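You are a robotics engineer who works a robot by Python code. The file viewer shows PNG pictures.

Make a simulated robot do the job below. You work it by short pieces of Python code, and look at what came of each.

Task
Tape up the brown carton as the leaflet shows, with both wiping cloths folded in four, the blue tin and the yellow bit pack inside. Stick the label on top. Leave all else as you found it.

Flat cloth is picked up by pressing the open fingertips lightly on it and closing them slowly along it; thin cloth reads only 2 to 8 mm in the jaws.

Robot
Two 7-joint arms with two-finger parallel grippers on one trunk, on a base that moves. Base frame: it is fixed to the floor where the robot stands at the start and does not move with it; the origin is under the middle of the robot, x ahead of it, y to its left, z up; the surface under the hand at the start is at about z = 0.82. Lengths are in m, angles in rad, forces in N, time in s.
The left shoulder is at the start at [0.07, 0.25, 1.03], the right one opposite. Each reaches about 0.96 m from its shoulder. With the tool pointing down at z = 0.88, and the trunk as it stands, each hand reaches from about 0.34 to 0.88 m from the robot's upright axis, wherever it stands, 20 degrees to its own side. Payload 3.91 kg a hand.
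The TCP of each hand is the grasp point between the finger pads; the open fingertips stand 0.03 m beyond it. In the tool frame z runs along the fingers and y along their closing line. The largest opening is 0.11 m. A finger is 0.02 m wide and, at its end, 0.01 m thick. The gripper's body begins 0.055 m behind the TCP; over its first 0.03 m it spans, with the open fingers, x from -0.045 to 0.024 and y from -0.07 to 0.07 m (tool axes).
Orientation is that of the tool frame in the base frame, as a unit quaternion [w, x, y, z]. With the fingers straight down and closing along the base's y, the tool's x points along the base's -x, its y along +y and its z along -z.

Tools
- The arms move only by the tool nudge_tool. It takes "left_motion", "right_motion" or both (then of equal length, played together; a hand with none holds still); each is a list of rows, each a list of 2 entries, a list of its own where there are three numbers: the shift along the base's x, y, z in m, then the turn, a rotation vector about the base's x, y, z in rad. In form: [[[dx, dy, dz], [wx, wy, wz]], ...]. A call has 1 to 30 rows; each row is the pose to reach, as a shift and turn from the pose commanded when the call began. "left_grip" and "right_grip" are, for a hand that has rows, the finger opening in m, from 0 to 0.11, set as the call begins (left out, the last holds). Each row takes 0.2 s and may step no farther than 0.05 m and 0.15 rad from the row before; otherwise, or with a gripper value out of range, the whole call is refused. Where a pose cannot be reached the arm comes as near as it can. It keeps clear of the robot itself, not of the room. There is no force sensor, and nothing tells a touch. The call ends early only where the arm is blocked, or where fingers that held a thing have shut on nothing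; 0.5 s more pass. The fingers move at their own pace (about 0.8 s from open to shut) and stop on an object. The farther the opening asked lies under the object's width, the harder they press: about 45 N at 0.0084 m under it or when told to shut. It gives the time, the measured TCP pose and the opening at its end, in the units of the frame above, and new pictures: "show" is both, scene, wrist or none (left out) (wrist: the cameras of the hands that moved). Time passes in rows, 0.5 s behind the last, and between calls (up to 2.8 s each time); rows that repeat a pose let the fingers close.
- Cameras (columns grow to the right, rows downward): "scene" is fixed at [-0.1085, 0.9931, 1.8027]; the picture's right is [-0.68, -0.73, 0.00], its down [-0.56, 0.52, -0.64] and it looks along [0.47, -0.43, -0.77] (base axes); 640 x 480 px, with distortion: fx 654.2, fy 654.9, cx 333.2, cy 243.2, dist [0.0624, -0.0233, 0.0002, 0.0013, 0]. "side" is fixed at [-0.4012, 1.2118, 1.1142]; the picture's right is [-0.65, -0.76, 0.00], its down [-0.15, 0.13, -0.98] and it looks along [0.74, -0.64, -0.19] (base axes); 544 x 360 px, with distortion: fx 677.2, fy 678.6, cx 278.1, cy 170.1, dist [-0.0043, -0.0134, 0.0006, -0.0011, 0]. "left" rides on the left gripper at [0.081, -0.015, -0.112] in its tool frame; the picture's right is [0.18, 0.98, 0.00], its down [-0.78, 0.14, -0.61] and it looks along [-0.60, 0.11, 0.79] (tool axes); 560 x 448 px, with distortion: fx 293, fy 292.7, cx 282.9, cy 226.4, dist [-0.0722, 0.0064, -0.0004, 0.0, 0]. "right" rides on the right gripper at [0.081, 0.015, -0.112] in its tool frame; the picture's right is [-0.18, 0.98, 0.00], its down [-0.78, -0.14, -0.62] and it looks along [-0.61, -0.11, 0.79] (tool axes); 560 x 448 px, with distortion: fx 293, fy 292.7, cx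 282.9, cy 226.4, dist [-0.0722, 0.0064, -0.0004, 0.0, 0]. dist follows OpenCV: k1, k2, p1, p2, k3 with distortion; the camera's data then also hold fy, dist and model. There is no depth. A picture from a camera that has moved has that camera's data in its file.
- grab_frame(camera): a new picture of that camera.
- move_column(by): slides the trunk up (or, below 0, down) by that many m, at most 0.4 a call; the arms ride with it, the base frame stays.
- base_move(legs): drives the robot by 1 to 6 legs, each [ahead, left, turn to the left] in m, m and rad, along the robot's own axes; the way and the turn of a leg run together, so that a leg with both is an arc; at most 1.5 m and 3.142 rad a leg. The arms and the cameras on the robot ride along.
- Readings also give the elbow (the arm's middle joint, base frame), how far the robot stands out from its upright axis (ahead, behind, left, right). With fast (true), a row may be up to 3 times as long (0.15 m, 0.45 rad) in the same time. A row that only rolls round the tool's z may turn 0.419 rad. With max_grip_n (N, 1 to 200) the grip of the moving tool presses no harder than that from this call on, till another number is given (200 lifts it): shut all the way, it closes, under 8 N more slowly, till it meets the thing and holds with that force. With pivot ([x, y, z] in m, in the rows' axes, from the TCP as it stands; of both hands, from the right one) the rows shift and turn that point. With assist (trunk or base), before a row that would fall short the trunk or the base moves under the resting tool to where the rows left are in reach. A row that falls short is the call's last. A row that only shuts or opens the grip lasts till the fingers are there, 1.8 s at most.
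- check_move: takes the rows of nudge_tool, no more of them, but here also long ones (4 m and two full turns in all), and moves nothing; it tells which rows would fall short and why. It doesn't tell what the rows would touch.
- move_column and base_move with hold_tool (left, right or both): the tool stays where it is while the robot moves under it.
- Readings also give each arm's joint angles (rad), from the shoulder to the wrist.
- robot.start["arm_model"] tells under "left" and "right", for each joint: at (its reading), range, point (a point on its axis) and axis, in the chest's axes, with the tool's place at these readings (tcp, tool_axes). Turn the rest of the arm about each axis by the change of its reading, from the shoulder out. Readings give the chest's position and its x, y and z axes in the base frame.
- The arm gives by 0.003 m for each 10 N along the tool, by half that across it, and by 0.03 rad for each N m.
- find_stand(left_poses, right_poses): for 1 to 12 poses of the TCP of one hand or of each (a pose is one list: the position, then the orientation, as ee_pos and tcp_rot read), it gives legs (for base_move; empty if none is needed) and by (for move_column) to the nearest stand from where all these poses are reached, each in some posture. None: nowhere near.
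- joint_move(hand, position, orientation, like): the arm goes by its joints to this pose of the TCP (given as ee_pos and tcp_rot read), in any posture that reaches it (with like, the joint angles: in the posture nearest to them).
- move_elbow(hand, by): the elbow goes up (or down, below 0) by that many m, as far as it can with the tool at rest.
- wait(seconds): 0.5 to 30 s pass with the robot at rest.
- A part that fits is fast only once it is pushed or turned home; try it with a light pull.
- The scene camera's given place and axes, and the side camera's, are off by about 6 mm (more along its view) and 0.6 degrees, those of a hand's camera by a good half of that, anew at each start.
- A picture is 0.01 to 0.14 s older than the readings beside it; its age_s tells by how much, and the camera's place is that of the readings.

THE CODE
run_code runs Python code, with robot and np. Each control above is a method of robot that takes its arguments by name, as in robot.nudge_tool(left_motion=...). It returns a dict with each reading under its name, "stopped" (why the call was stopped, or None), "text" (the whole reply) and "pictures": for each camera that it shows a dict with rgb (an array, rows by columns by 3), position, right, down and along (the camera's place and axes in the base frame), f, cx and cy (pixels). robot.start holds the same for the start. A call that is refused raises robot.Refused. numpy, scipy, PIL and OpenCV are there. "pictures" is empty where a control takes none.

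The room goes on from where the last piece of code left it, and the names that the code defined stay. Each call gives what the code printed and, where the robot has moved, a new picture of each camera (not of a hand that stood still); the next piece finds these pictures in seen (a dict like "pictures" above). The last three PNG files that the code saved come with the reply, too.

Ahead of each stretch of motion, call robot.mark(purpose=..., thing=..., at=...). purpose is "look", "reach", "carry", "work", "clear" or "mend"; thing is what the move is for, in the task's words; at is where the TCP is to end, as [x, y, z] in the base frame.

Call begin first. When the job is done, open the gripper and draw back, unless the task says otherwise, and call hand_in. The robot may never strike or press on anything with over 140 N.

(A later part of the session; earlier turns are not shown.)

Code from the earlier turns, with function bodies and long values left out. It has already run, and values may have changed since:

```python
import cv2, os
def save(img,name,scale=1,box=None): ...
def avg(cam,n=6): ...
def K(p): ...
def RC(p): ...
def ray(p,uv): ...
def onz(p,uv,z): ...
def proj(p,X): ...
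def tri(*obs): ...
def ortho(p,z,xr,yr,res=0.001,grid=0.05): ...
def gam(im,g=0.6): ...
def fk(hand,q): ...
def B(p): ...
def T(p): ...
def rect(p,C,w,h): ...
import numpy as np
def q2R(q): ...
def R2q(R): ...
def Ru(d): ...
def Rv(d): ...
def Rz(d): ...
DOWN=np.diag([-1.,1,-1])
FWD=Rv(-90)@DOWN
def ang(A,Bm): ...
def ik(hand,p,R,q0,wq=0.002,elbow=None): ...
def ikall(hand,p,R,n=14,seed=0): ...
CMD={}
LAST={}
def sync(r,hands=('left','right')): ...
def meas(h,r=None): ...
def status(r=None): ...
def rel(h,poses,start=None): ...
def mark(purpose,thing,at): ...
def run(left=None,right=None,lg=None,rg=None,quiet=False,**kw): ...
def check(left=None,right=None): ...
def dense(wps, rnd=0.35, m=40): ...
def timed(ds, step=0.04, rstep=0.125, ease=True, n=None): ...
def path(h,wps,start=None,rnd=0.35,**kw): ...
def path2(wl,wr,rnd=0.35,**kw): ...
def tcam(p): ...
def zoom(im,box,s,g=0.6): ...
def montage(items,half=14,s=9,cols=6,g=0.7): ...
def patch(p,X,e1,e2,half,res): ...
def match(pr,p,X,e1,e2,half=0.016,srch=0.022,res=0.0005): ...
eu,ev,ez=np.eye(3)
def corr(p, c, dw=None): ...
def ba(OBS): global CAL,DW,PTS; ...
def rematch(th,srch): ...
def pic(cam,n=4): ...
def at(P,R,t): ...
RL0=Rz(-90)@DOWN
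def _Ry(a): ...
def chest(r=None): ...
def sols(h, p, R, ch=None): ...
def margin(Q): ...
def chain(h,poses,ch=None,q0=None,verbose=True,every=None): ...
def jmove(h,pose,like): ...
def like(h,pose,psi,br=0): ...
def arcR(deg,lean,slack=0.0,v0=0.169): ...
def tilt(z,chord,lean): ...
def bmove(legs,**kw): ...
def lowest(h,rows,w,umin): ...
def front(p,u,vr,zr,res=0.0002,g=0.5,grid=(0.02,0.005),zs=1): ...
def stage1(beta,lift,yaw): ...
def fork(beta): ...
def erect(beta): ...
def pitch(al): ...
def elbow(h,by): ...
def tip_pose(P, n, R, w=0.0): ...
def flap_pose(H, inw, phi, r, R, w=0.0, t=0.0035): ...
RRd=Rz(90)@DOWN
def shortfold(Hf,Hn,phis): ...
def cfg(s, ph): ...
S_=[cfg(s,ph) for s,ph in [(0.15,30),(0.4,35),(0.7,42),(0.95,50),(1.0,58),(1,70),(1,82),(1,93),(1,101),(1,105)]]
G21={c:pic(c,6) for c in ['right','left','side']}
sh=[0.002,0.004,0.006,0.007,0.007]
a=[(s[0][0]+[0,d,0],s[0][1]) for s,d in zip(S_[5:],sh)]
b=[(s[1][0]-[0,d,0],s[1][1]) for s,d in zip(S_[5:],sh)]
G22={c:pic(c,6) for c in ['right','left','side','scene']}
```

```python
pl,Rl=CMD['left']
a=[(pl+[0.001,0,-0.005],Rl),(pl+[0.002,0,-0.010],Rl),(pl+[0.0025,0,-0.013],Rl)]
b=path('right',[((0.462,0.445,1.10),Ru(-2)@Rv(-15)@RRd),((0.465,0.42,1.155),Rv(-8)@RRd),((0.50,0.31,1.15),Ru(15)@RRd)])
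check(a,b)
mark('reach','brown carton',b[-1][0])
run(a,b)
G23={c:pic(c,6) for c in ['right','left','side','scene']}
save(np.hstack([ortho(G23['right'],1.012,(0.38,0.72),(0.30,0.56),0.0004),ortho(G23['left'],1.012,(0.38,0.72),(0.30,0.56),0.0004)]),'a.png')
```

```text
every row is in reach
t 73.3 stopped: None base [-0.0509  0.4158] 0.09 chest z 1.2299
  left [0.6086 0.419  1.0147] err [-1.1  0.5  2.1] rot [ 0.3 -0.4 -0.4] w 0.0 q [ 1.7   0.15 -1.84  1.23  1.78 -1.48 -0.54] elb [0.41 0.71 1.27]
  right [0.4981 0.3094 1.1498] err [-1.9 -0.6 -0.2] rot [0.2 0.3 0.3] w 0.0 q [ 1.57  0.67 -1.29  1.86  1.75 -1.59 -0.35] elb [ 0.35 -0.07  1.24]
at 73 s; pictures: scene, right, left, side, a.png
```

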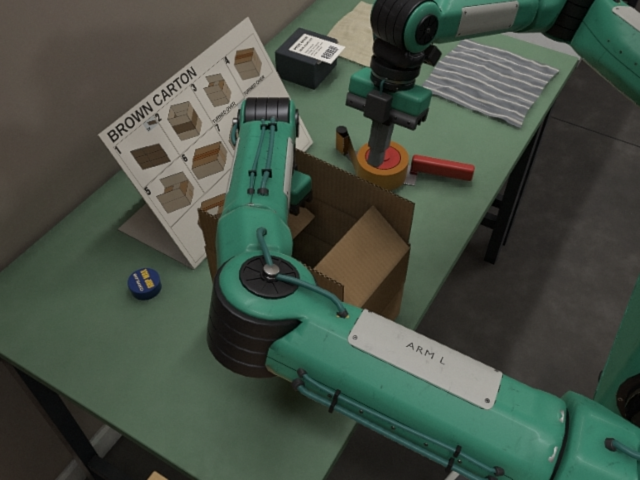

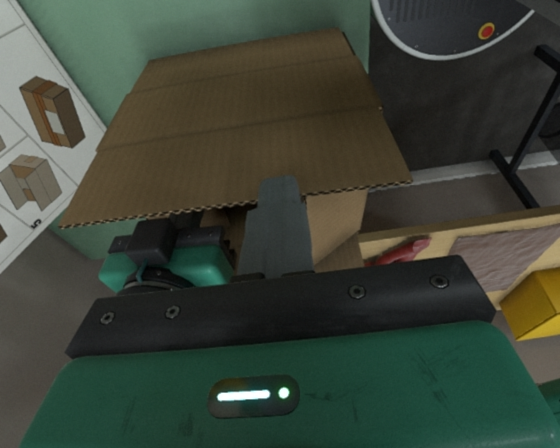

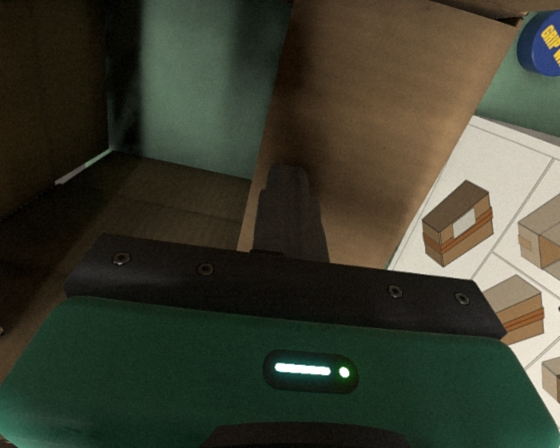

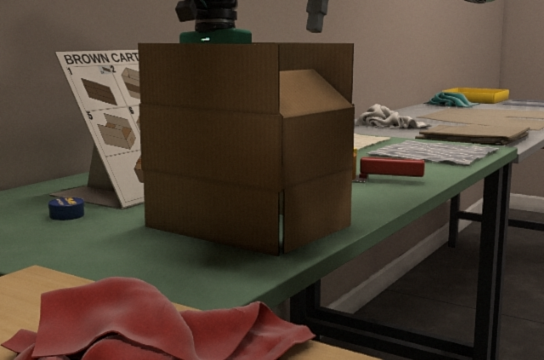

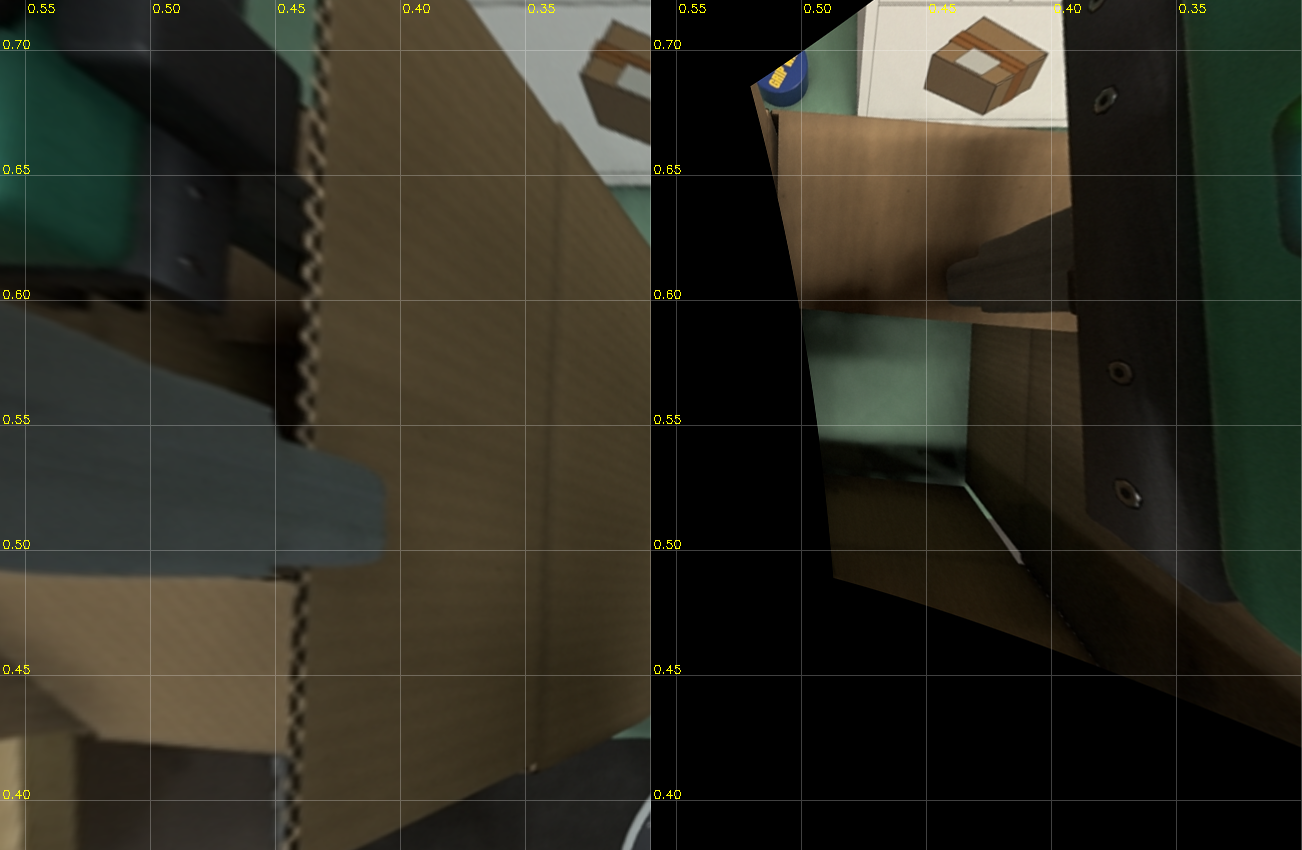

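```python
print('near tip',tri((G23['side'],(318,70)),(G23['scene'],(372.5,205))))
Hn=np.array([0.4225,0.458,1.008]);nn=Rz(-3.8)@eu
F_=[flap_pose(Hn,nn,ph,0.056,Rv(-le)@RRd) for ph,le in [(25,25),(45,30),(60,35),(75,41),(88,45),(97,47)]]
b=path('right',[((0.42,0.37,1.155),Rv(-15)@RRd),((0.40,0.458,1.125),Rv(-22)@RRd),F_[0]])+F_[1:]
pl,Rl=CMD['left']
up=(pl+[-0.002,0,0.026],Rl)
Lspan=(np.array([0.5555,0.4195,1.0415]),Ru(4)@RL0)
print([p.round(3) for p,R in b],up[0])
check([up]*len(b)+[Lspan],b+[b[-1]])
mark('work','brown carton',b[-1][0])
n=len(b);a=[(pl,Rl)]*(n-4)+path('left',[up],n=4)
run(a,b)
```

```text
near tip (array([0.4761, 0.3455, 1.0589]), [0.0038, 0.0038])
[array([0.487, 0.32 , 1.151]), array([0.462, 0.338, 1.152]), array([0.439, 0.357, 1.154]), array([0.42 , 0.381, 1.15 ]), array([0.41 , 0.413, 1.14 ]), array([0.403, 0.446, 1.129]), array([0.415, 0.457, 1.101]), array([0.424, 0.457, 1.087]), array([0.442, 0.456, 1.077]), array([0.452, 0.455, 1.064]), array([0.457, 0.455, 1.052]), array([0.46 , 0.454, 1.04 ]), array([0.461, 0.454, 1.032])] [0.6077 0.4186 1.0386]
every row is in reach
t 76.3 stopped: None base [-0.0511  0.4157] 0.09 chest z 1.2299
  left [0.6055 0.4197 1.0392] err [-2.1  1.2  0.6] rot [ 0.3 -0.2 -0.4] w 0.0 q [ 1.74  0.15 -1.84  1.24  1.82 -1.5  -0.54] elb [0.41 0.71 1.29]
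  right [0.4582 0.4553 1.0322] err [-2.3  1.1  0.6] rot [-0.1  0.   0.2] w 0.0 q [ 1.63  0.19 -1.82  2.1   0.74 -1.66  0.4 ] elb [0.42 0.11 1.25]
at 76 s; pictures: scene, right, left, side
```

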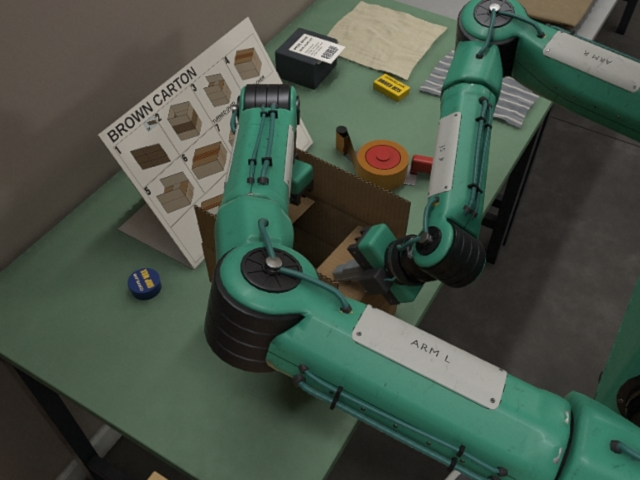

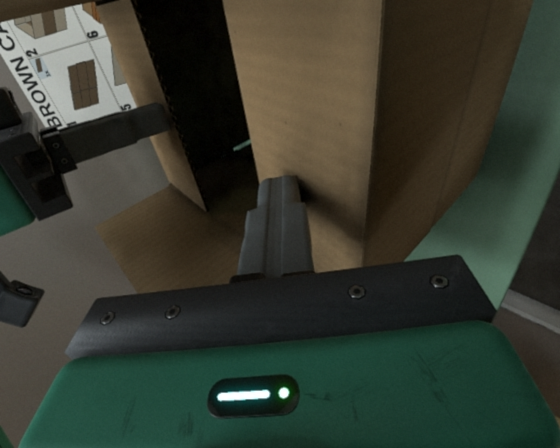

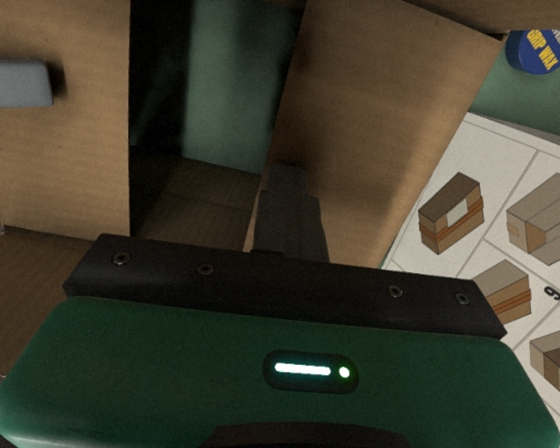

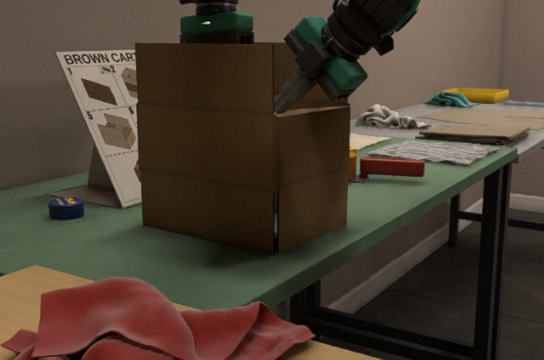

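```python
G24={c:pic(c,6) for c in ['right','left','side']}
def edge_tri(p1,uvs1,p2,uvs2):
    # line seen in two pictures: gives a point on it and its direction
    ns=[];os_=[]
    for p,uvs in((p1,uvs1),(p2,uvs2)):
        o,a=ray(p,uvs[0]);_,b=ray(p,uvs[1]);n=np.cross(a,b);ns.append(n/np.linalg.norm(n));os_.append(o)
    d=np.cross(*ns);d/=np.linalg.norm(d)
    X=np.linalg.solve(np.array([ns[0],ns[1],d]),[ns[0]@os_[0],ns[1]@os_[1],d@np.array([0.55,0.43,1.0])]);return X,d
print('near tip',edge_tri(G24['left'],[(130,10),(131,230)],G24['right'],[(223,5),(255,170)]))
print('far tip',edge_tri(G24['left'],[(305,5),(245,240)],G24['right'],[(131,5),(205,210)]))
for uv in [(142.5,225),(273,253),(346,229)]: print(onz(G24['side'],uv,0.819))
```

```text
near tip (array([0.5141, 0.4333, 1.0015]), array([0.0918, 0.9958, 0.0039]))
far tip (array([0.5907, 0.4264, 1.0154]), array([ 0.0921,  0.9957, -0.0077]))
[0.6899 0.5163 0.819 ]
[0.44   0.5235 0.819 ]
[0.4085 0.3648 0.819 ]
at 76 s; pictures: none, as the robot has not moved
```

```python
pl,Rl=CMD['left']
a=[(pl+[-0.018,0,0.001],Rl),(pl+[-0.034,0.0005,0.002],Rl),(pl+[-0.048,0.001,0.0025],Ru(4)@Rv(2)@RL0),(np.array([0.5555,0.420,1.0395]),Ru(4)@RL0)]
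mark('work','brown carton',a[-1][0])
run(a,lg=0.11,max_grip_n=200)
```

```text
t 77.4 stopped: None base [-0.0509  0.4158] 0.09 chest z 1.2301
  left [0.5511 0.4202 1.0408] err [-4.4  0.2  1.3] rot [ 0.3 -0.5 -0.2] w 0.1092 q [ 1.77  0.24 -1.84  1.52  1.74 -1.43 -0.34] elb [0.4  0.74 1.3 ]
  right [0.4598 0.4555 1.0325] err [-0.7  1.2  0.9] rot [-0.1 -0.3  0.2] w 0.0 q [ 1.63  0.19 -1.82  2.1   0.73 -1.65  0.4 ] elb [0.42 0.11 1.25]
at 77 s; pictures: scene, left, side
```

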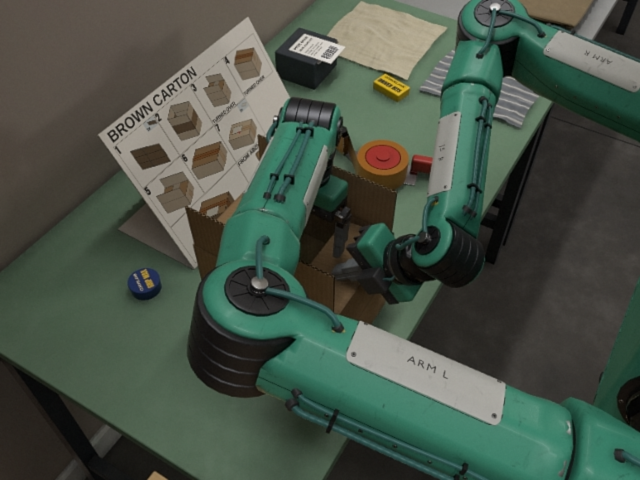

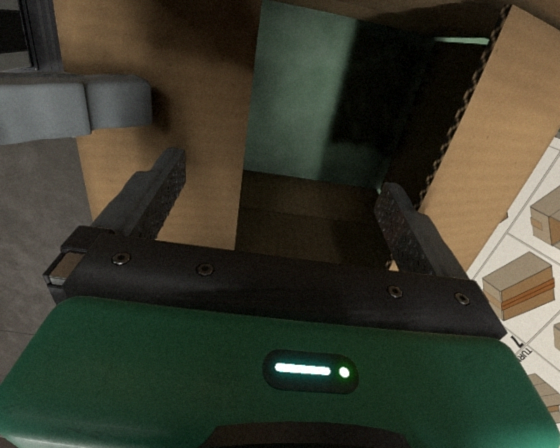

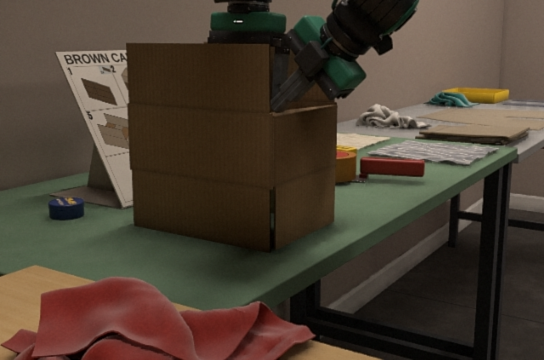

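```python
G25={c:pic(c,6) for c in ['right','left','side','scene']}
for uv in [(134.5,225),(270,251),(275,248),(334,225)]: print(onz(G25['side'],uv,0.819))
save(np.hstack([gam(G25['right']['rgb'],0.6),gam(G25['left']['rgb'],0.6)]),'a.png',1.6)
save(np.hstack([ortho(G25['right'],1.01,(0.38,0.74),(0.30,0.58),0.0004),ortho(G25['left'],1.01,(0.38,0.74),(0.30,0.58),0.0004)]),'b.png')
```

```text
[0.7006 0.5231 0.819 ]
[0.4483 0.5184 0.819 ]
[0.4497 0.5033 0.819 ]
[0.4347 0.3549 0.819 ]
at 77 s; pictures: a.png, b.png
```

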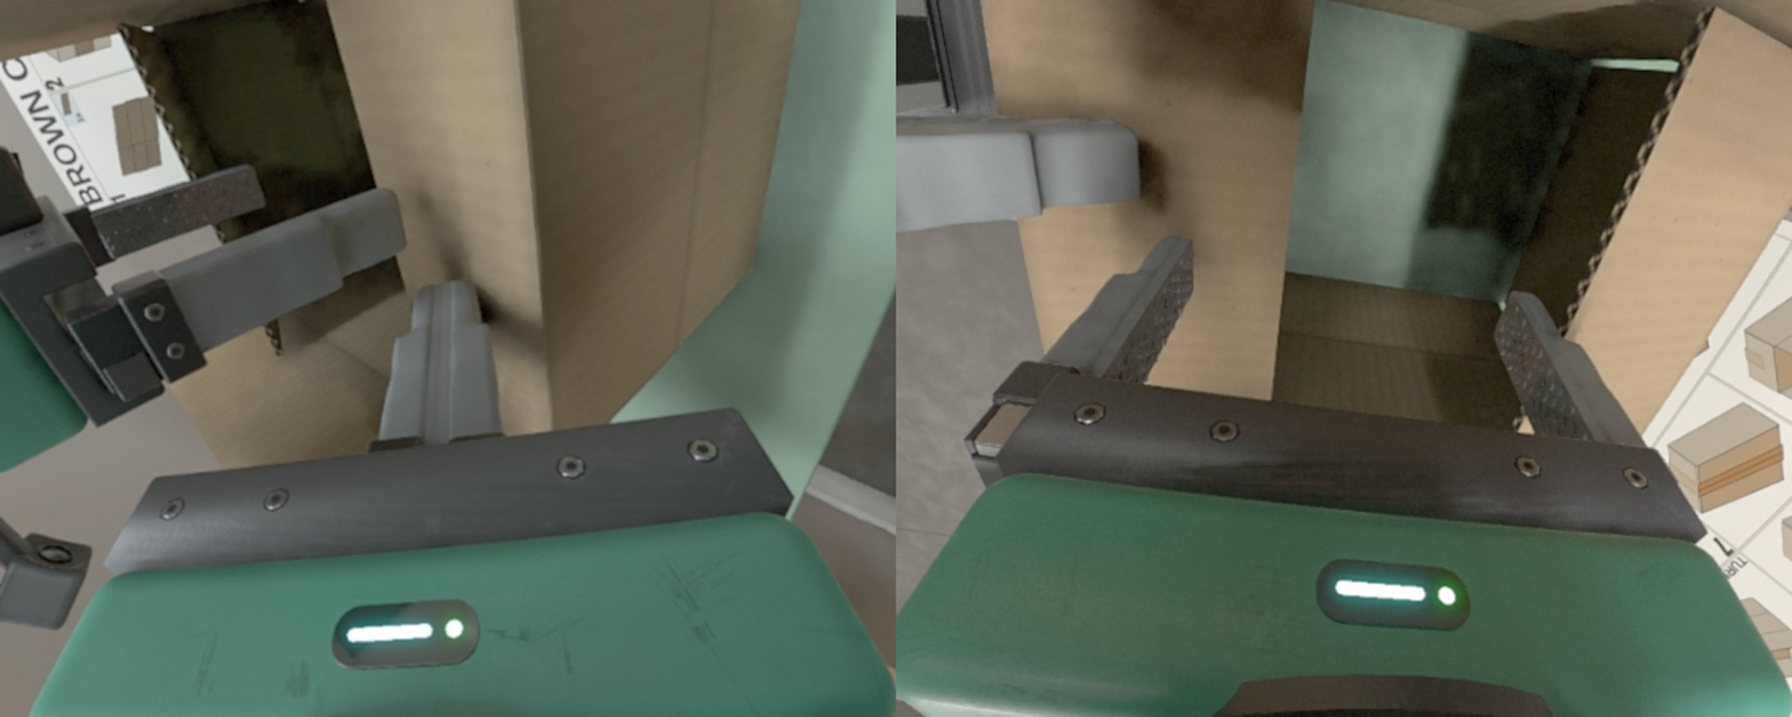

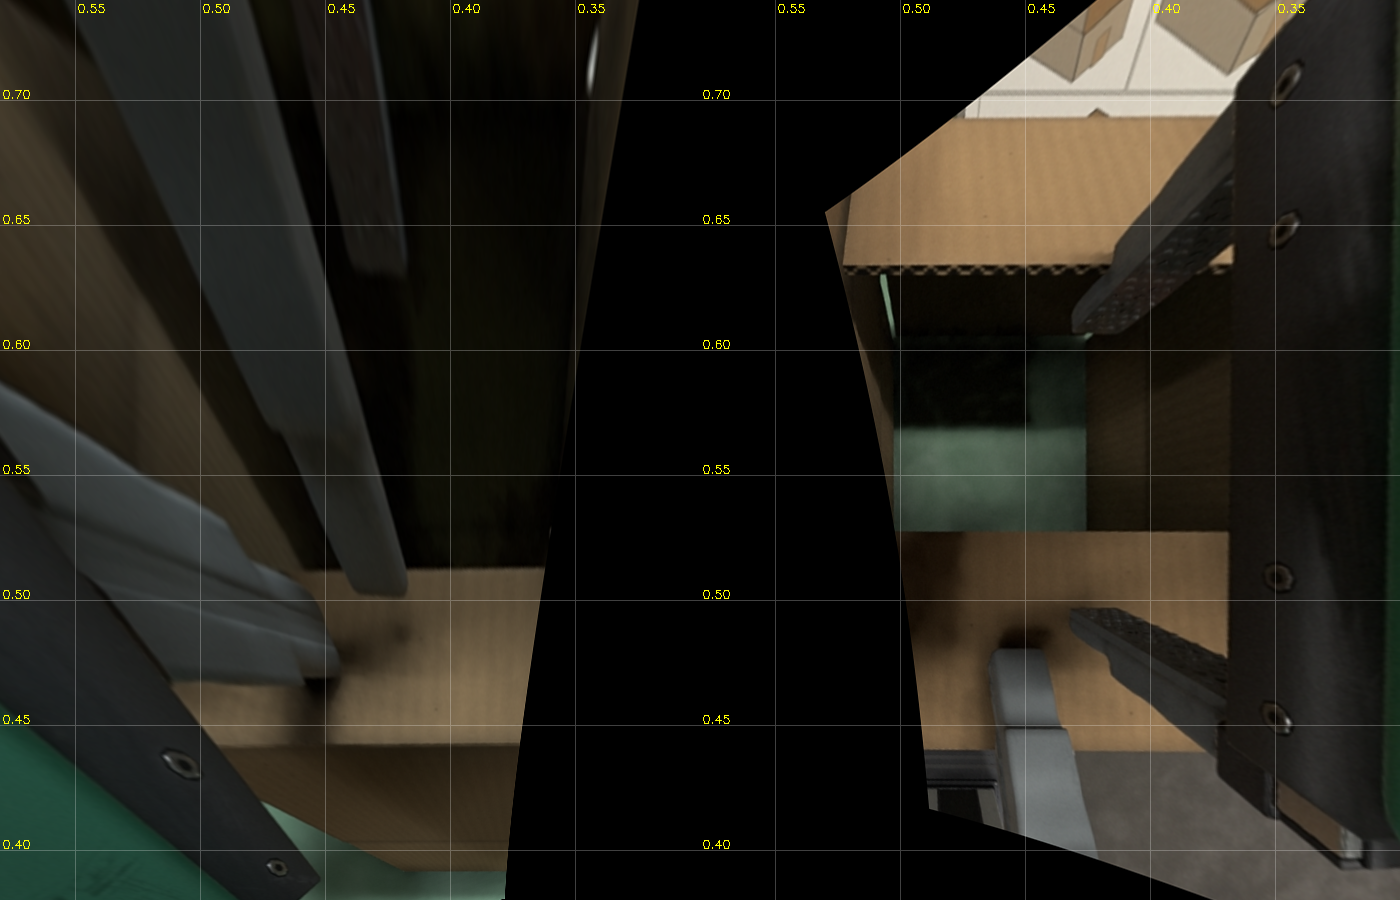

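```python
def farpad(ph,r=0.07,H=(0.694,0.485,1.008)):
    f=np.radians(ph);return (np.array([H[0]-r*np.sin(f)+0.0035*np.cos(f)-0.055,H[1],H[2]+r*np.cos(f)+0.0035*np.sin(f)+0.03]),RL0)
a=path('left',[((0.546,0.425,1.06),Ru(3)@RL0),((0.549,0.45,1.108),RL0),((0.59,0.485,1.108),RL0),farpad(48)],step=0.035)+[farpad(p) for p in (60,74,86,92)]
print([p.round(3) for p,R in a])
mark('mend','brown carton',a[-1][0])
run(a)
```

```text
[array([0.549, 0.423, 1.054]), array([0.547, 0.435, 1.079]), array([0.552, 0.45 , 1.103]), array([0.572, 0.469, 1.108]), array([0.59 , 0.485, 1.1  ]), array([0.589, 0.485, 1.087]), array([0.58 , 0.485, 1.076]), array([0.573, 0.485, 1.061]), array([0.569, 0.485, 1.046]), array([0.569, 0.485, 1.039])]
t 79.8 stopped: None base [-0.051   0.4157] 0.09 chest z 1.2309
  left [0.567  0.4865 1.0402] err [-1.9  1.5  1.1] rot [ 0.3 -0.5 -0.2] w 0.1095 q [ 1.77  0.4  -1.84  1.58  1.74 -1.38 -0.44] elb [0.39 0.81 1.3 ]
  right [0.4591 0.4556 1.0325] err [-1.4  1.4  0.9] rot [-0.1 -0.2  0.1] w 0.0 q [ 1.63  0.19 -1.82  2.1   0.73 -1.66  0.4 ] elb [0.42 0.11 1.25]
at 80 s; pictures: scene, left, side
```

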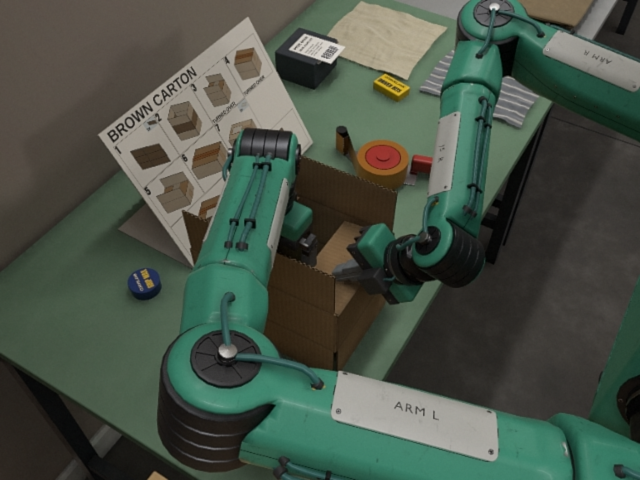

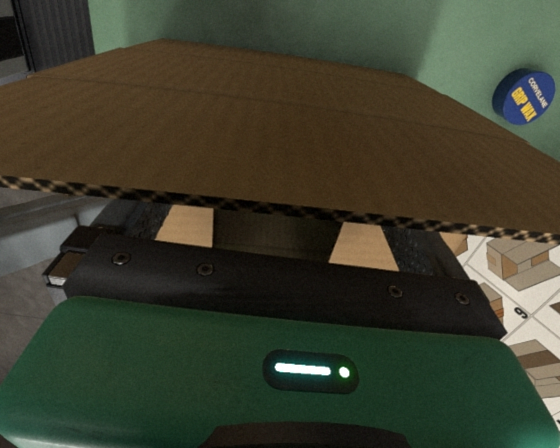

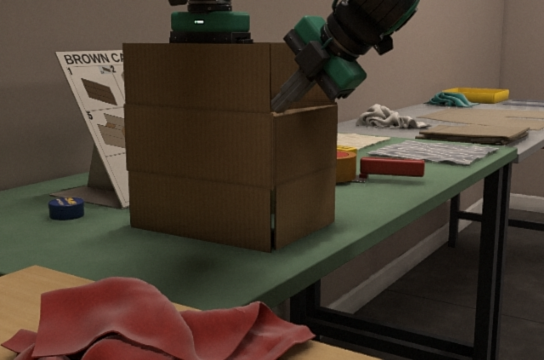

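```python
b=path('right',[((0.43,0.452,1.085),Rv(-42)@RRd),((0.42,0.41,1.155),Rv(-25)@RRd),((0.48,0.31,1.16),Ru(8)@Rv(-8)@RRd),((0.568,0.305,1.125),Ru(15)@RRd)])
print([p.round(3) for p,R in b]);check(None,b)
mark('reach','brown carton',b[-1][0])
run(None,b,quiet=True)
G26={c:pic(c,6) for c in ['right','side']};status()
for uv in [(131,226),(270,251),(335,225)]: print(onz(G26['side'],uv,0.819))
save(np.hstack([ortho(G26['right'],1.01,(0.38,0.74),(0.26,0.46),0.0004),ortho(G26['right'],1.10,(0.38,0.74),(0.26,0.46),0.0004),ortho(G26['right'],0.819,(0.38,0.74),(0.26,0.46),0.0004)]),'b.png')
```

```text
[array([0.45 , 0.453, 1.051]), array([0.432, 0.449, 1.086]), array([0.426, 0.434, 1.115]), array([0.423, 0.415, 1.143]), array([0.435, 0.386, 1.156]), array([0.455, 0.351, 1.158]), array([0.479, 0.32 , 1.158]), array([0.514, 0.308, 1.146]), array([0.551, 0.306, 1.132]), array([0.568, 0.305, 1.125])]
every row is in reach
t 82.3 stopped: None base [-0.051   0.4157] 0.09 chest z 1.2268
  left [0.5677 0.4855 1.0401] err [-1.2  0.5  1. ] rot [ 0.3 -0.4 -0.2] w 0.1098 q [ 1.77  0.4  -1.83  1.57  1.75 -1.39 -0.44] elb [0.39 0.81 1.3 ]
  right [0.566  0.3055 1.1241] err [-2.   0.5 -0.9] rot [0.2 0.1 0.5] w 0.0 q [ 1.57  0.61 -1.35  1.64  1.72 -1.56 -0.52] elb [ 0.36 -0.05  1.23]
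[0.7012 0.5302 0.819 ]
[0.4483 0.5184 0.819 ]
[0.4334 0.354  0.819 ]
at 82 s; pictures: scene, right, side, b.png
```

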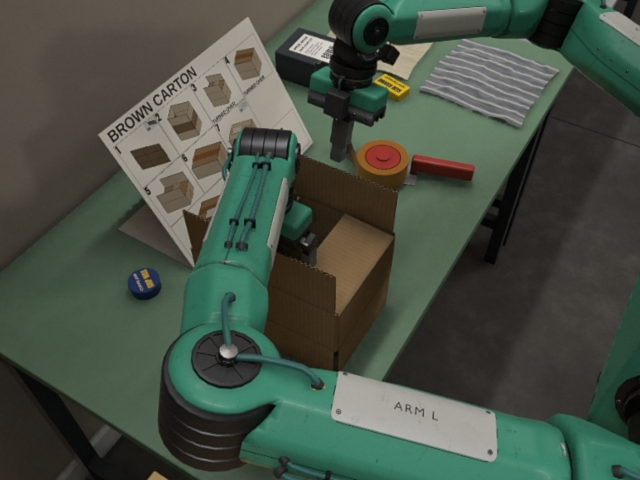

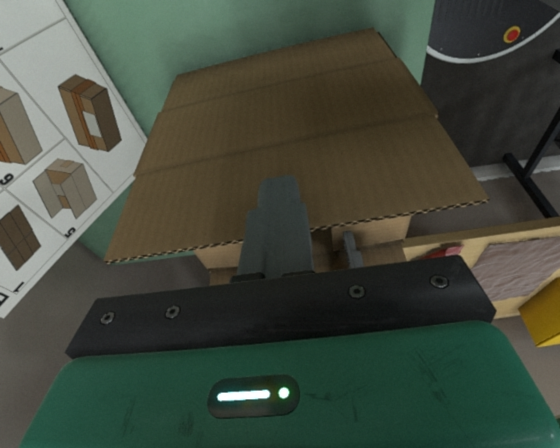

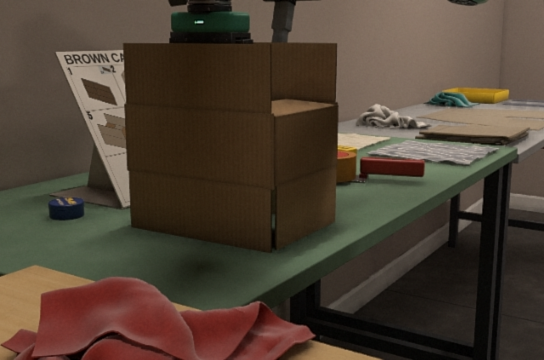

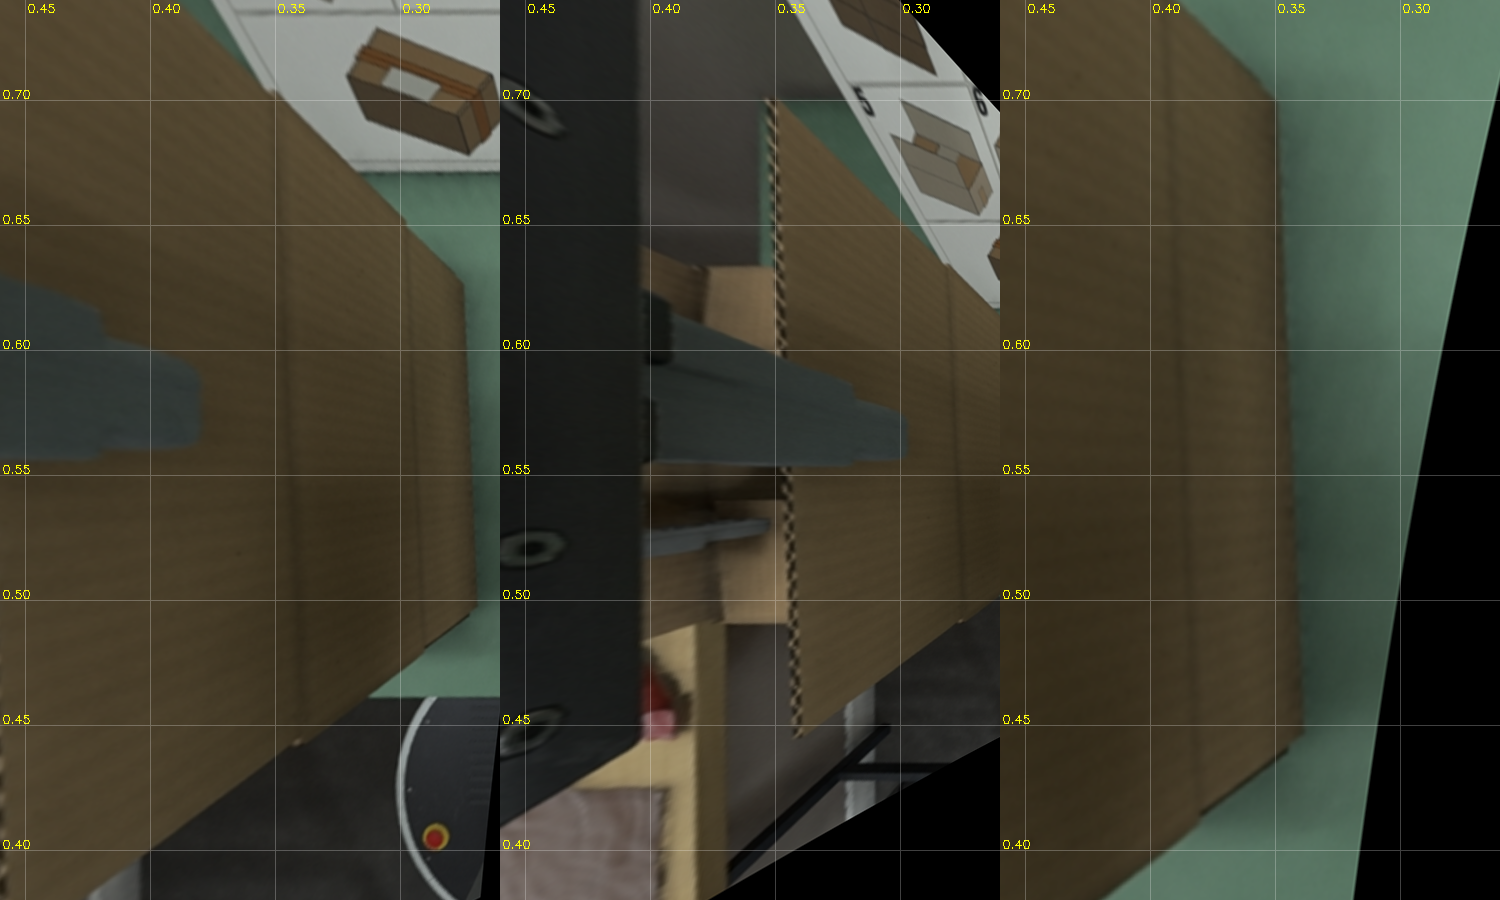

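```python
Hr=np.array([0.573,0.348,1.010]);Y=Rz(2.4)
b=[(np.array([0.571,0.310,1.115]),Y@Ru(15)@RRd)]+[flap_pose(Hr,Y@ev,ph,0.068,Y@Ru(le)@RRd,w=0.07) for ph,le in [(-6,15),(0,15),(8,16),(20,17),(34,19),(48,21),(62,23),(75,24),(84,25),(88,25)]]
pl,Rl=CMD['left']
print([p.round(3) for p,R in b]);check(None,b)
mark('work','brown carton',b[-1][0])
run([(pl+[0,0,-0.0015],Rl),(pl+[0,0,-0.003],Rl)],b,rg=0.07)
```

```text
[array([0.571, 0.31 , 1.115]), array([0.574, 0.32 , 1.101]), array([0.574, 0.327, 1.103]), array([0.573, 0.337, 1.104]), array([0.573, 0.351, 1.103]), array([0.572, 0.368, 1.098]), array([0.572, 0.382, 1.087]), array([0.571, 0.394, 1.073]), array([0.571, 0.401, 1.06 ]), array([0.571, 0.404, 1.05 ]), array([0.571, 0.405, 1.046])]
every row is in reach
t 84.8 stopped: None base [-0.051   0.4157] 0.09 chest z 1.228
  left [0.5672 0.4861 1.0372] err [-1.7  1.1  1.1] rot [ 0.5 -0.1 -0.3] w 0.1098 q [ 1.76  0.4  -1.84  1.57  1.74 -1.39 -0.45] elb [0.39 0.81 1.3 ]
  right [0.569  0.4034 1.0464] err [-1.6 -1.1  0.2] rot [-0.  -0.   0.3] w 0.0699 q [ 1.4   0.46 -1.35  1.58  1.64 -1.33 -0.53] elb [0.38 0.01 1.17]
at 85 s; pictures: scene, right, side
```

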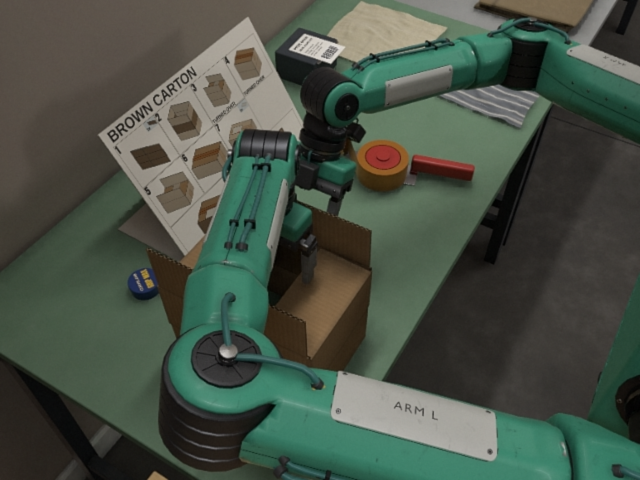

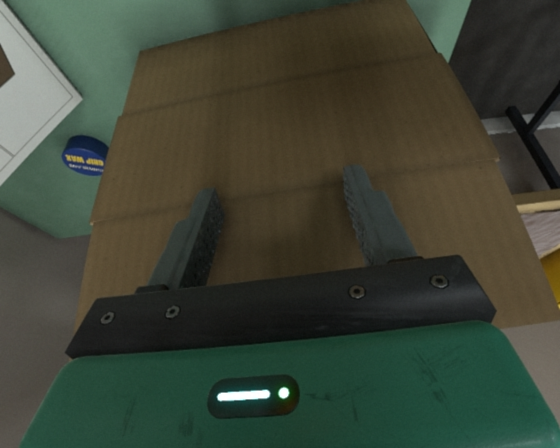

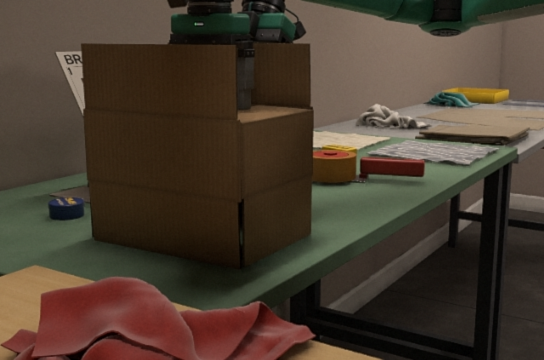

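```python
G27={c:pic(c,6) for c in ['right','side','left']}
for uv in [(92,239),(240,267),(245,264),(310,237)]: print(onz(G27['side'],uv,0.819))
print([onz(G27['right'],uv,1.01) for uv in [(90,223),(498,160)]],[onz(G27['right'],uv,0.909) for uv in [(118,117),(441,53)]],onz(G27['right'],(140,51),0.819))
save(np.hstack([gam(G27['left']['rgb'],0.6),cv2.resize(gam(G27['side']['rgb'],0.6)[10:290,60:340],(448,448))]),'a.png',1.6)
```

```text
[0.7001 0.6112 0.819 ]
[0.4448 0.5943 0.819 ]
[0.4461 0.5813 0.819 ]
[0.4345 0.4312 0.819 ]
[array([0.7024, 0.436 , 1.01  ]), array([0.4402, 0.4239, 1.01  ])] [array([0.7021, 0.4341, 0.909 ]), array([0.4407, 0.4206, 0.909 ])] [0.6975 0.4308 0.819 ]
at 85 s; pictures: a.png
```

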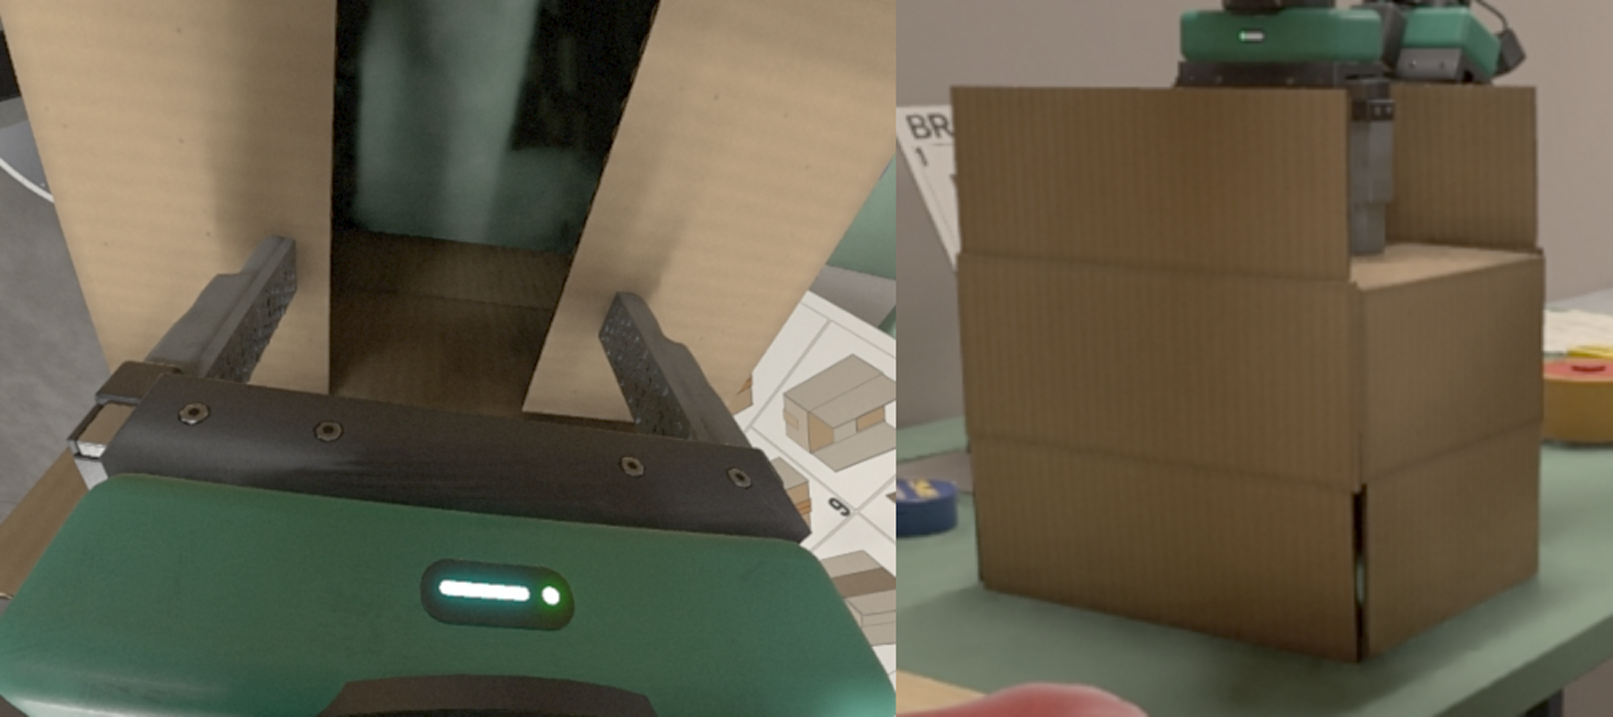

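```python
Y=Rz(2.8);RP=Y@FWD
pin=np.array([0.447,0.4245,1.082])
b=path('right',[((0.555,0.355,1.06),Y@Ru(22)@RRd),((0.40,0.335,1.085),Rv(-50)@Rz(40)@DOWN),((0.375,0.421,1.082),RP)])+[(pin-Y@[0.05,0,0],RP)]
print([p.round(3) for p,R in b]);check(None,b+[(pin,RP)])
chain('right',b+[(pin,RP)],q0=np.array(LAST['r']['right_joint angles']))
def mindist_box(rows,w):
    o=[]
    for p,R in rows:
        pts=np.array([p+R@np.array(t) for t in [(sx*0.01,sy*(w/2+0.012),0.03) for sx in(-1,1) for sy in(-1,1)]+[(x,y,-0.055) for x in(-0.045,0.024) for y in(-0.07,0.07)]+[(0.10,0,-0.10)]])
        d=np.maximum(np.maximum(0.44-pts[:,0],0.422-pts[:,1]),pts[:,2]-1.1);o.append(round(float(d.min()),3))
    return o
print(mindist_box(b,0.04))
```

```text
[array([0.564, 0.385, 1.052]), array([0.549, 0.357, 1.06 ]), array([0.536, 0.352, 1.063]), array([0.52 , 0.35 , 1.066]), array([0.504, 0.348, 1.068]), array([0.488, 0.346, 1.071]), array([0.472, 0.344, 1.073]), array([0.456, 0.342, 1.076]), array([0.44 , 0.34 , 1.079]), array([0.424, 0.339, 1.081]), array([0.411, 0.341, 1.083]), array([0.402, 0.346, 1.084]), array([0.397, 0.353, 1.084]), array([0.392, 0.362, 1.084]), array([0.389, 0.373, 1.084]), array([0.386, 0.384, 1.083]), array([0.383, 0.394, 1.083]), array([0.38 , 0.405, 1.083]), array([0.376, 0.416, 1.082]), array([0.375, 0.421, 1.082]), array([0.397, 0.422, 1.082])]
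right hand would fall short: row 20 (row 20: the arm would meet the robot's body; short by 0.005 m and 0.052 rad; another posture of the arm reaches the last pose; with assist the robot looks for a place from which the rows are in reach)
right branch None cost 9.8 min margin -0.01 at 13
    0 [0.56 0.38 1.05] [ 1.43  0.5  -1.38  1.61  1.66 -1.34 -0.54] psi 80 el [ 0.38 -0.01  1.18]
    2 [0.54 0.35 1.06] [ 1.43  0.62 -1.36  1.81  1.53 -1.33 -0.33] psi 80 el [ 0.36 -0.05  1.18]
    4 [0.5  0.35 1.07] [ 1.41  0.67 -1.35  2.03  1.29 -1.32  0.02] psi 80 el [ 0.34 -0.07  1.18]
    6 [0.47 0.34 1.07] [ 1.39  0.68 -1.35  2.21  1.03 -1.41  0.37] psi 80 el [ 0.34 -0.07  1.17]
    8 [0.44 0.34 1.08] [ 1.37  0.64 -1.38  2.36  0.8  -1.61  0.68] psi 80 el [ 0.35 -0.06  1.16]
    10 [0.41 0.34 1.08] [ 1.36  0.53 -1.44  2.45  0.62 -1.88  0.94] psi 80 el [ 0.37 -0.02  1.15]
    12 [0.4  0.35 1.08] [ 1.33  0.46 -1.52  2.5   0.38 -1.98  1.13] psi 80 el [0.38 0.01 1.14]
    14 [0.39 0.37 1.08] [ 0.86  0.35 -1.29  2.5  -0.2  -2.    0.8 ] psi 55 el [0.32 0.05 0.98]
    16 [0.38 0.39 1.08] [ 0.84  0.32 -1.42  2.46 -0.49 -1.94  0.97] psi 55 el [0.31 0.06 0.97]
    18 [0.38 0.42 1.08] [ 0.74  0.26 -1.47  2.39 -0.79 -1.85  1.08] psi 50 el [0.29 0.08 0.94]
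    20 [0.4  0.42 1.08] [ 0.74  0.27 -1.44  2.33 -0.81 -1.78  1.13] psi 50 el [0.29 0.08 0.94]
    21 [0.45 0.42 1.08] [ 0.74  0.28 -1.33  2.24 -0.73 -1.65  1.15] psi 50 el [0.29 0.07 0.94]
[0.015, 0.042, 0.043, 0.038, 0.033, 0.028, 0.039, 0.047, 0.049, 0.051, 0.05, 0.044, 0.035, 0.026, 0.027, 0.029, 0.03, 0.033, 0.035, 0.033, 0.015]
at 85 s; pictures: scene, side
```

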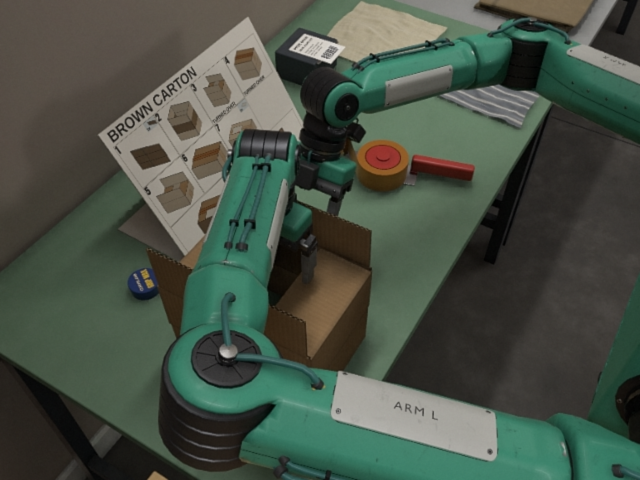

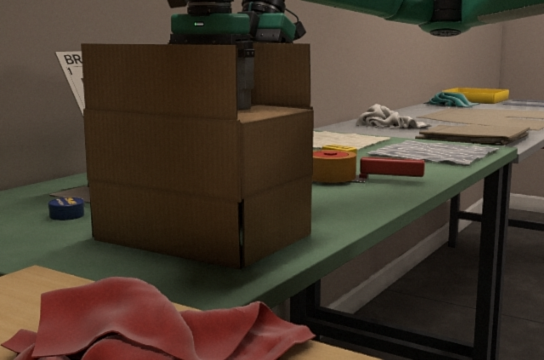

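```python
pin=np.array([0.450,0.4245,1.082])
b=path('right',[((0.558,0.355,1.065),Y@Ru(22)@RRd),((0.46,0.335,1.125),Rv(-55)@Rz(35)@DOWN),((0.445,0.385,1.135),Y@Rv(-82)@DOWN),((0.449,0.4245,1.135),RP),(pin,RP)])
print([p.round(3) for p,R in b]);print(mindist_box(b,0.04))
def rollflap(H,Yw,ph,r=0.072,du=0.0):
    R=Yw@Ru(-ph);return (H+Yw@[du,0,0]+R@np.array([0,-0.0018,r]),R@FWD)
H0=pin-[0,-0.0018,0.072];H1=H0+[-0.02,-0.055,0]
fold=[(pin+(H1-H0)*s,Rz(2.8*(1-s))@FWD) for s in (0.5,1)]+[rollflap(H1,np.eye(3),p) for p in (20,40,60,70)]
check(None,b+fold)
chain('right',b+fold,q0=np.array(LAST['r']['right_joint angles']));
```

```text
[array([0.566, 0.385, 1.054]), array([0.554, 0.357, 1.067]), array([0.546, 0.353, 1.072]), array([0.537, 0.351, 1.078]), array([0.527, 0.349, 1.084]), array([0.518, 0.347, 1.09 ]), array([0.508, 0.345, 1.096]), array([0.499, 0.343, 1.101]), array([0.489, 0.341, 1.107]), array([0.479, 0.339, 1.113]), array([0.47 , 0.338, 1.119]), array([0.463, 0.34 , 1.123]), array([0.458, 0.344, 1.126]), array([0.455, 0.351, 1.128]), array([0.453, 0.36 , 1.13 ]), array([0.45 , 0.368, 1.132]), array([0.448, 0.376, 1.133]), array([0.446, 0.385, 1.134]), array([0.448, 0.417, 1.134]), array([0.45 , 0.424, 1.1  ]), array([0.45 , 0.424, 1.082])]
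[0.015, 0.042, 0.043, 0.039, 0.037, 0.038, 0.04, 0.042, 0.044, 0.047, 0.05, 0.05, 0.044, 0.036, 0.027, 0.023, 0.014, 0.02, 0.023, -0.01, -0.028]
every row is in reach
right branch None cost 6.6 min margin 0.10 at 15
    0 [0.57 0.38 1.05] [ 1.44  0.5  -1.38  1.6   1.66 -1.34 -0.54] psi 80 el [ 0.38 -0.01  1.18]
    3 [0.54 0.35 1.08] [ 1.44  0.64 -1.34  1.88  1.44 -1.3  -0.19] psi 80 el [ 0.35 -0.06  1.19]
    6 [0.51 0.34 1.1 ] [ 1.42  0.68 -1.33  2.12  1.07 -1.35  0.31] psi 80 el [ 0.34 -0.07  1.18]
    9 [0.48 0.34 1.11] [ 1.41  0.63 -1.35  2.3   0.74 -1.61  0.73] psi 80 el [ 0.35 -0.05  1.18]
    12 [0.46 0.34 1.13] [ 1.38  0.53 -1.41  2.38  0.45 -1.86  1.05] psi 80 el [ 0.37 -0.02  1.16]
    15 [0.45 0.37 1.13] [ 1.08  0.42 -1.27  2.41 -0.05 -1.89  1.06] psi 65 el [0.35 0.02 1.06]
    18 [0.45 0.42 1.13] [ 0.89  0.27 -1.3   2.31 -0.57 -1.77  1.11] psi 55 el [0.33 0.08 0.98]
    21 [0.44 0.4  1.08] [ 0.64  0.32 -1.25  2.3  -0.78 -1.61  1.08] psi 45 el [0.26 0.06 0.92]
    24 [0.43 0.42 1.07] [ 0.65  0.27 -1.33  2.25 -0.84 -1.66  0.42] psi 45 el [0.26 0.08 0.92]
    26 [0.43 0.44 1.04] [ 0.64  0.24 -1.38  2.16 -0.88 -1.66 -0.03] psi 45 el [0.26 0.09 0.91]
at 85 s; pictures: scene, side
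```

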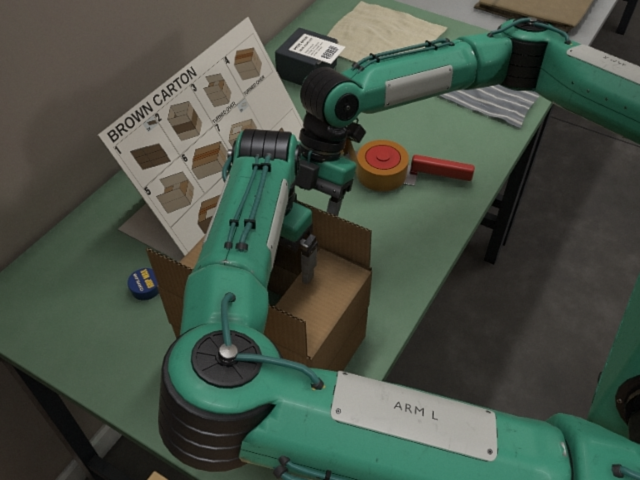

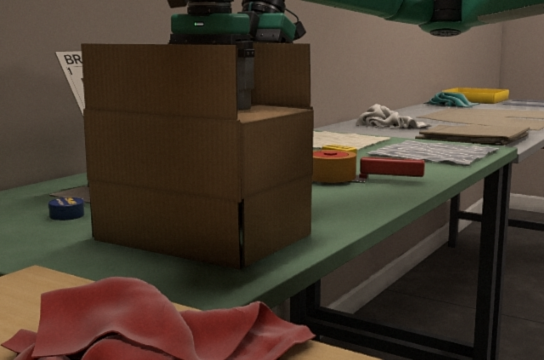

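```python
b=path('right',[((0.558,0.355,1.065),Y@Ru(22)@RRd),((0.46,0.335,1.128),Rv(-55)@Rz(35)@DOWN),((0.445,0.385,1.138),Y@Rv(-82)@DOWN),((0.449,0.4245,1.138),RP)])+[(pin+[0,0,0.03],RP),(pin+[0,0,0.008],RP),(pin,RP)]
mark('mend','brown carton',pin)
run(None,b,rg=0.036)
G28={c:pic(c,4) for c in ['right','side']}
save(front(G28['right'],0.444,(0.36,0.50),(0.96,1.12),res=0.00025,grid=(0.02,0.01)),'a.png')
```

```text
t 90.6 stopped: None base [-0.0509  0.4158] 0.09 chest z 1.2311
  left [0.5671 0.4858 1.037 ] err [-1.8  0.8  0.9] rot [ 0.3 -0.2 -0.2] w 0.1098 q [ 1.76  0.4  -1.84  1.57  1.74 -1.38 -0.45] elb [0.39 0.8  1.3 ]
  right [0.4486 0.4248 1.0816] err [-1.4  0.3 -0.4] rot [-0.3  0.   0.1] w 0.036 q [ 1.18  0.3  -1.72  2.24 -0.46 -1.91  1.54] elb [0.38 0.07 1.08]
at 91 s; pictures: scene, right, side, a.png
```

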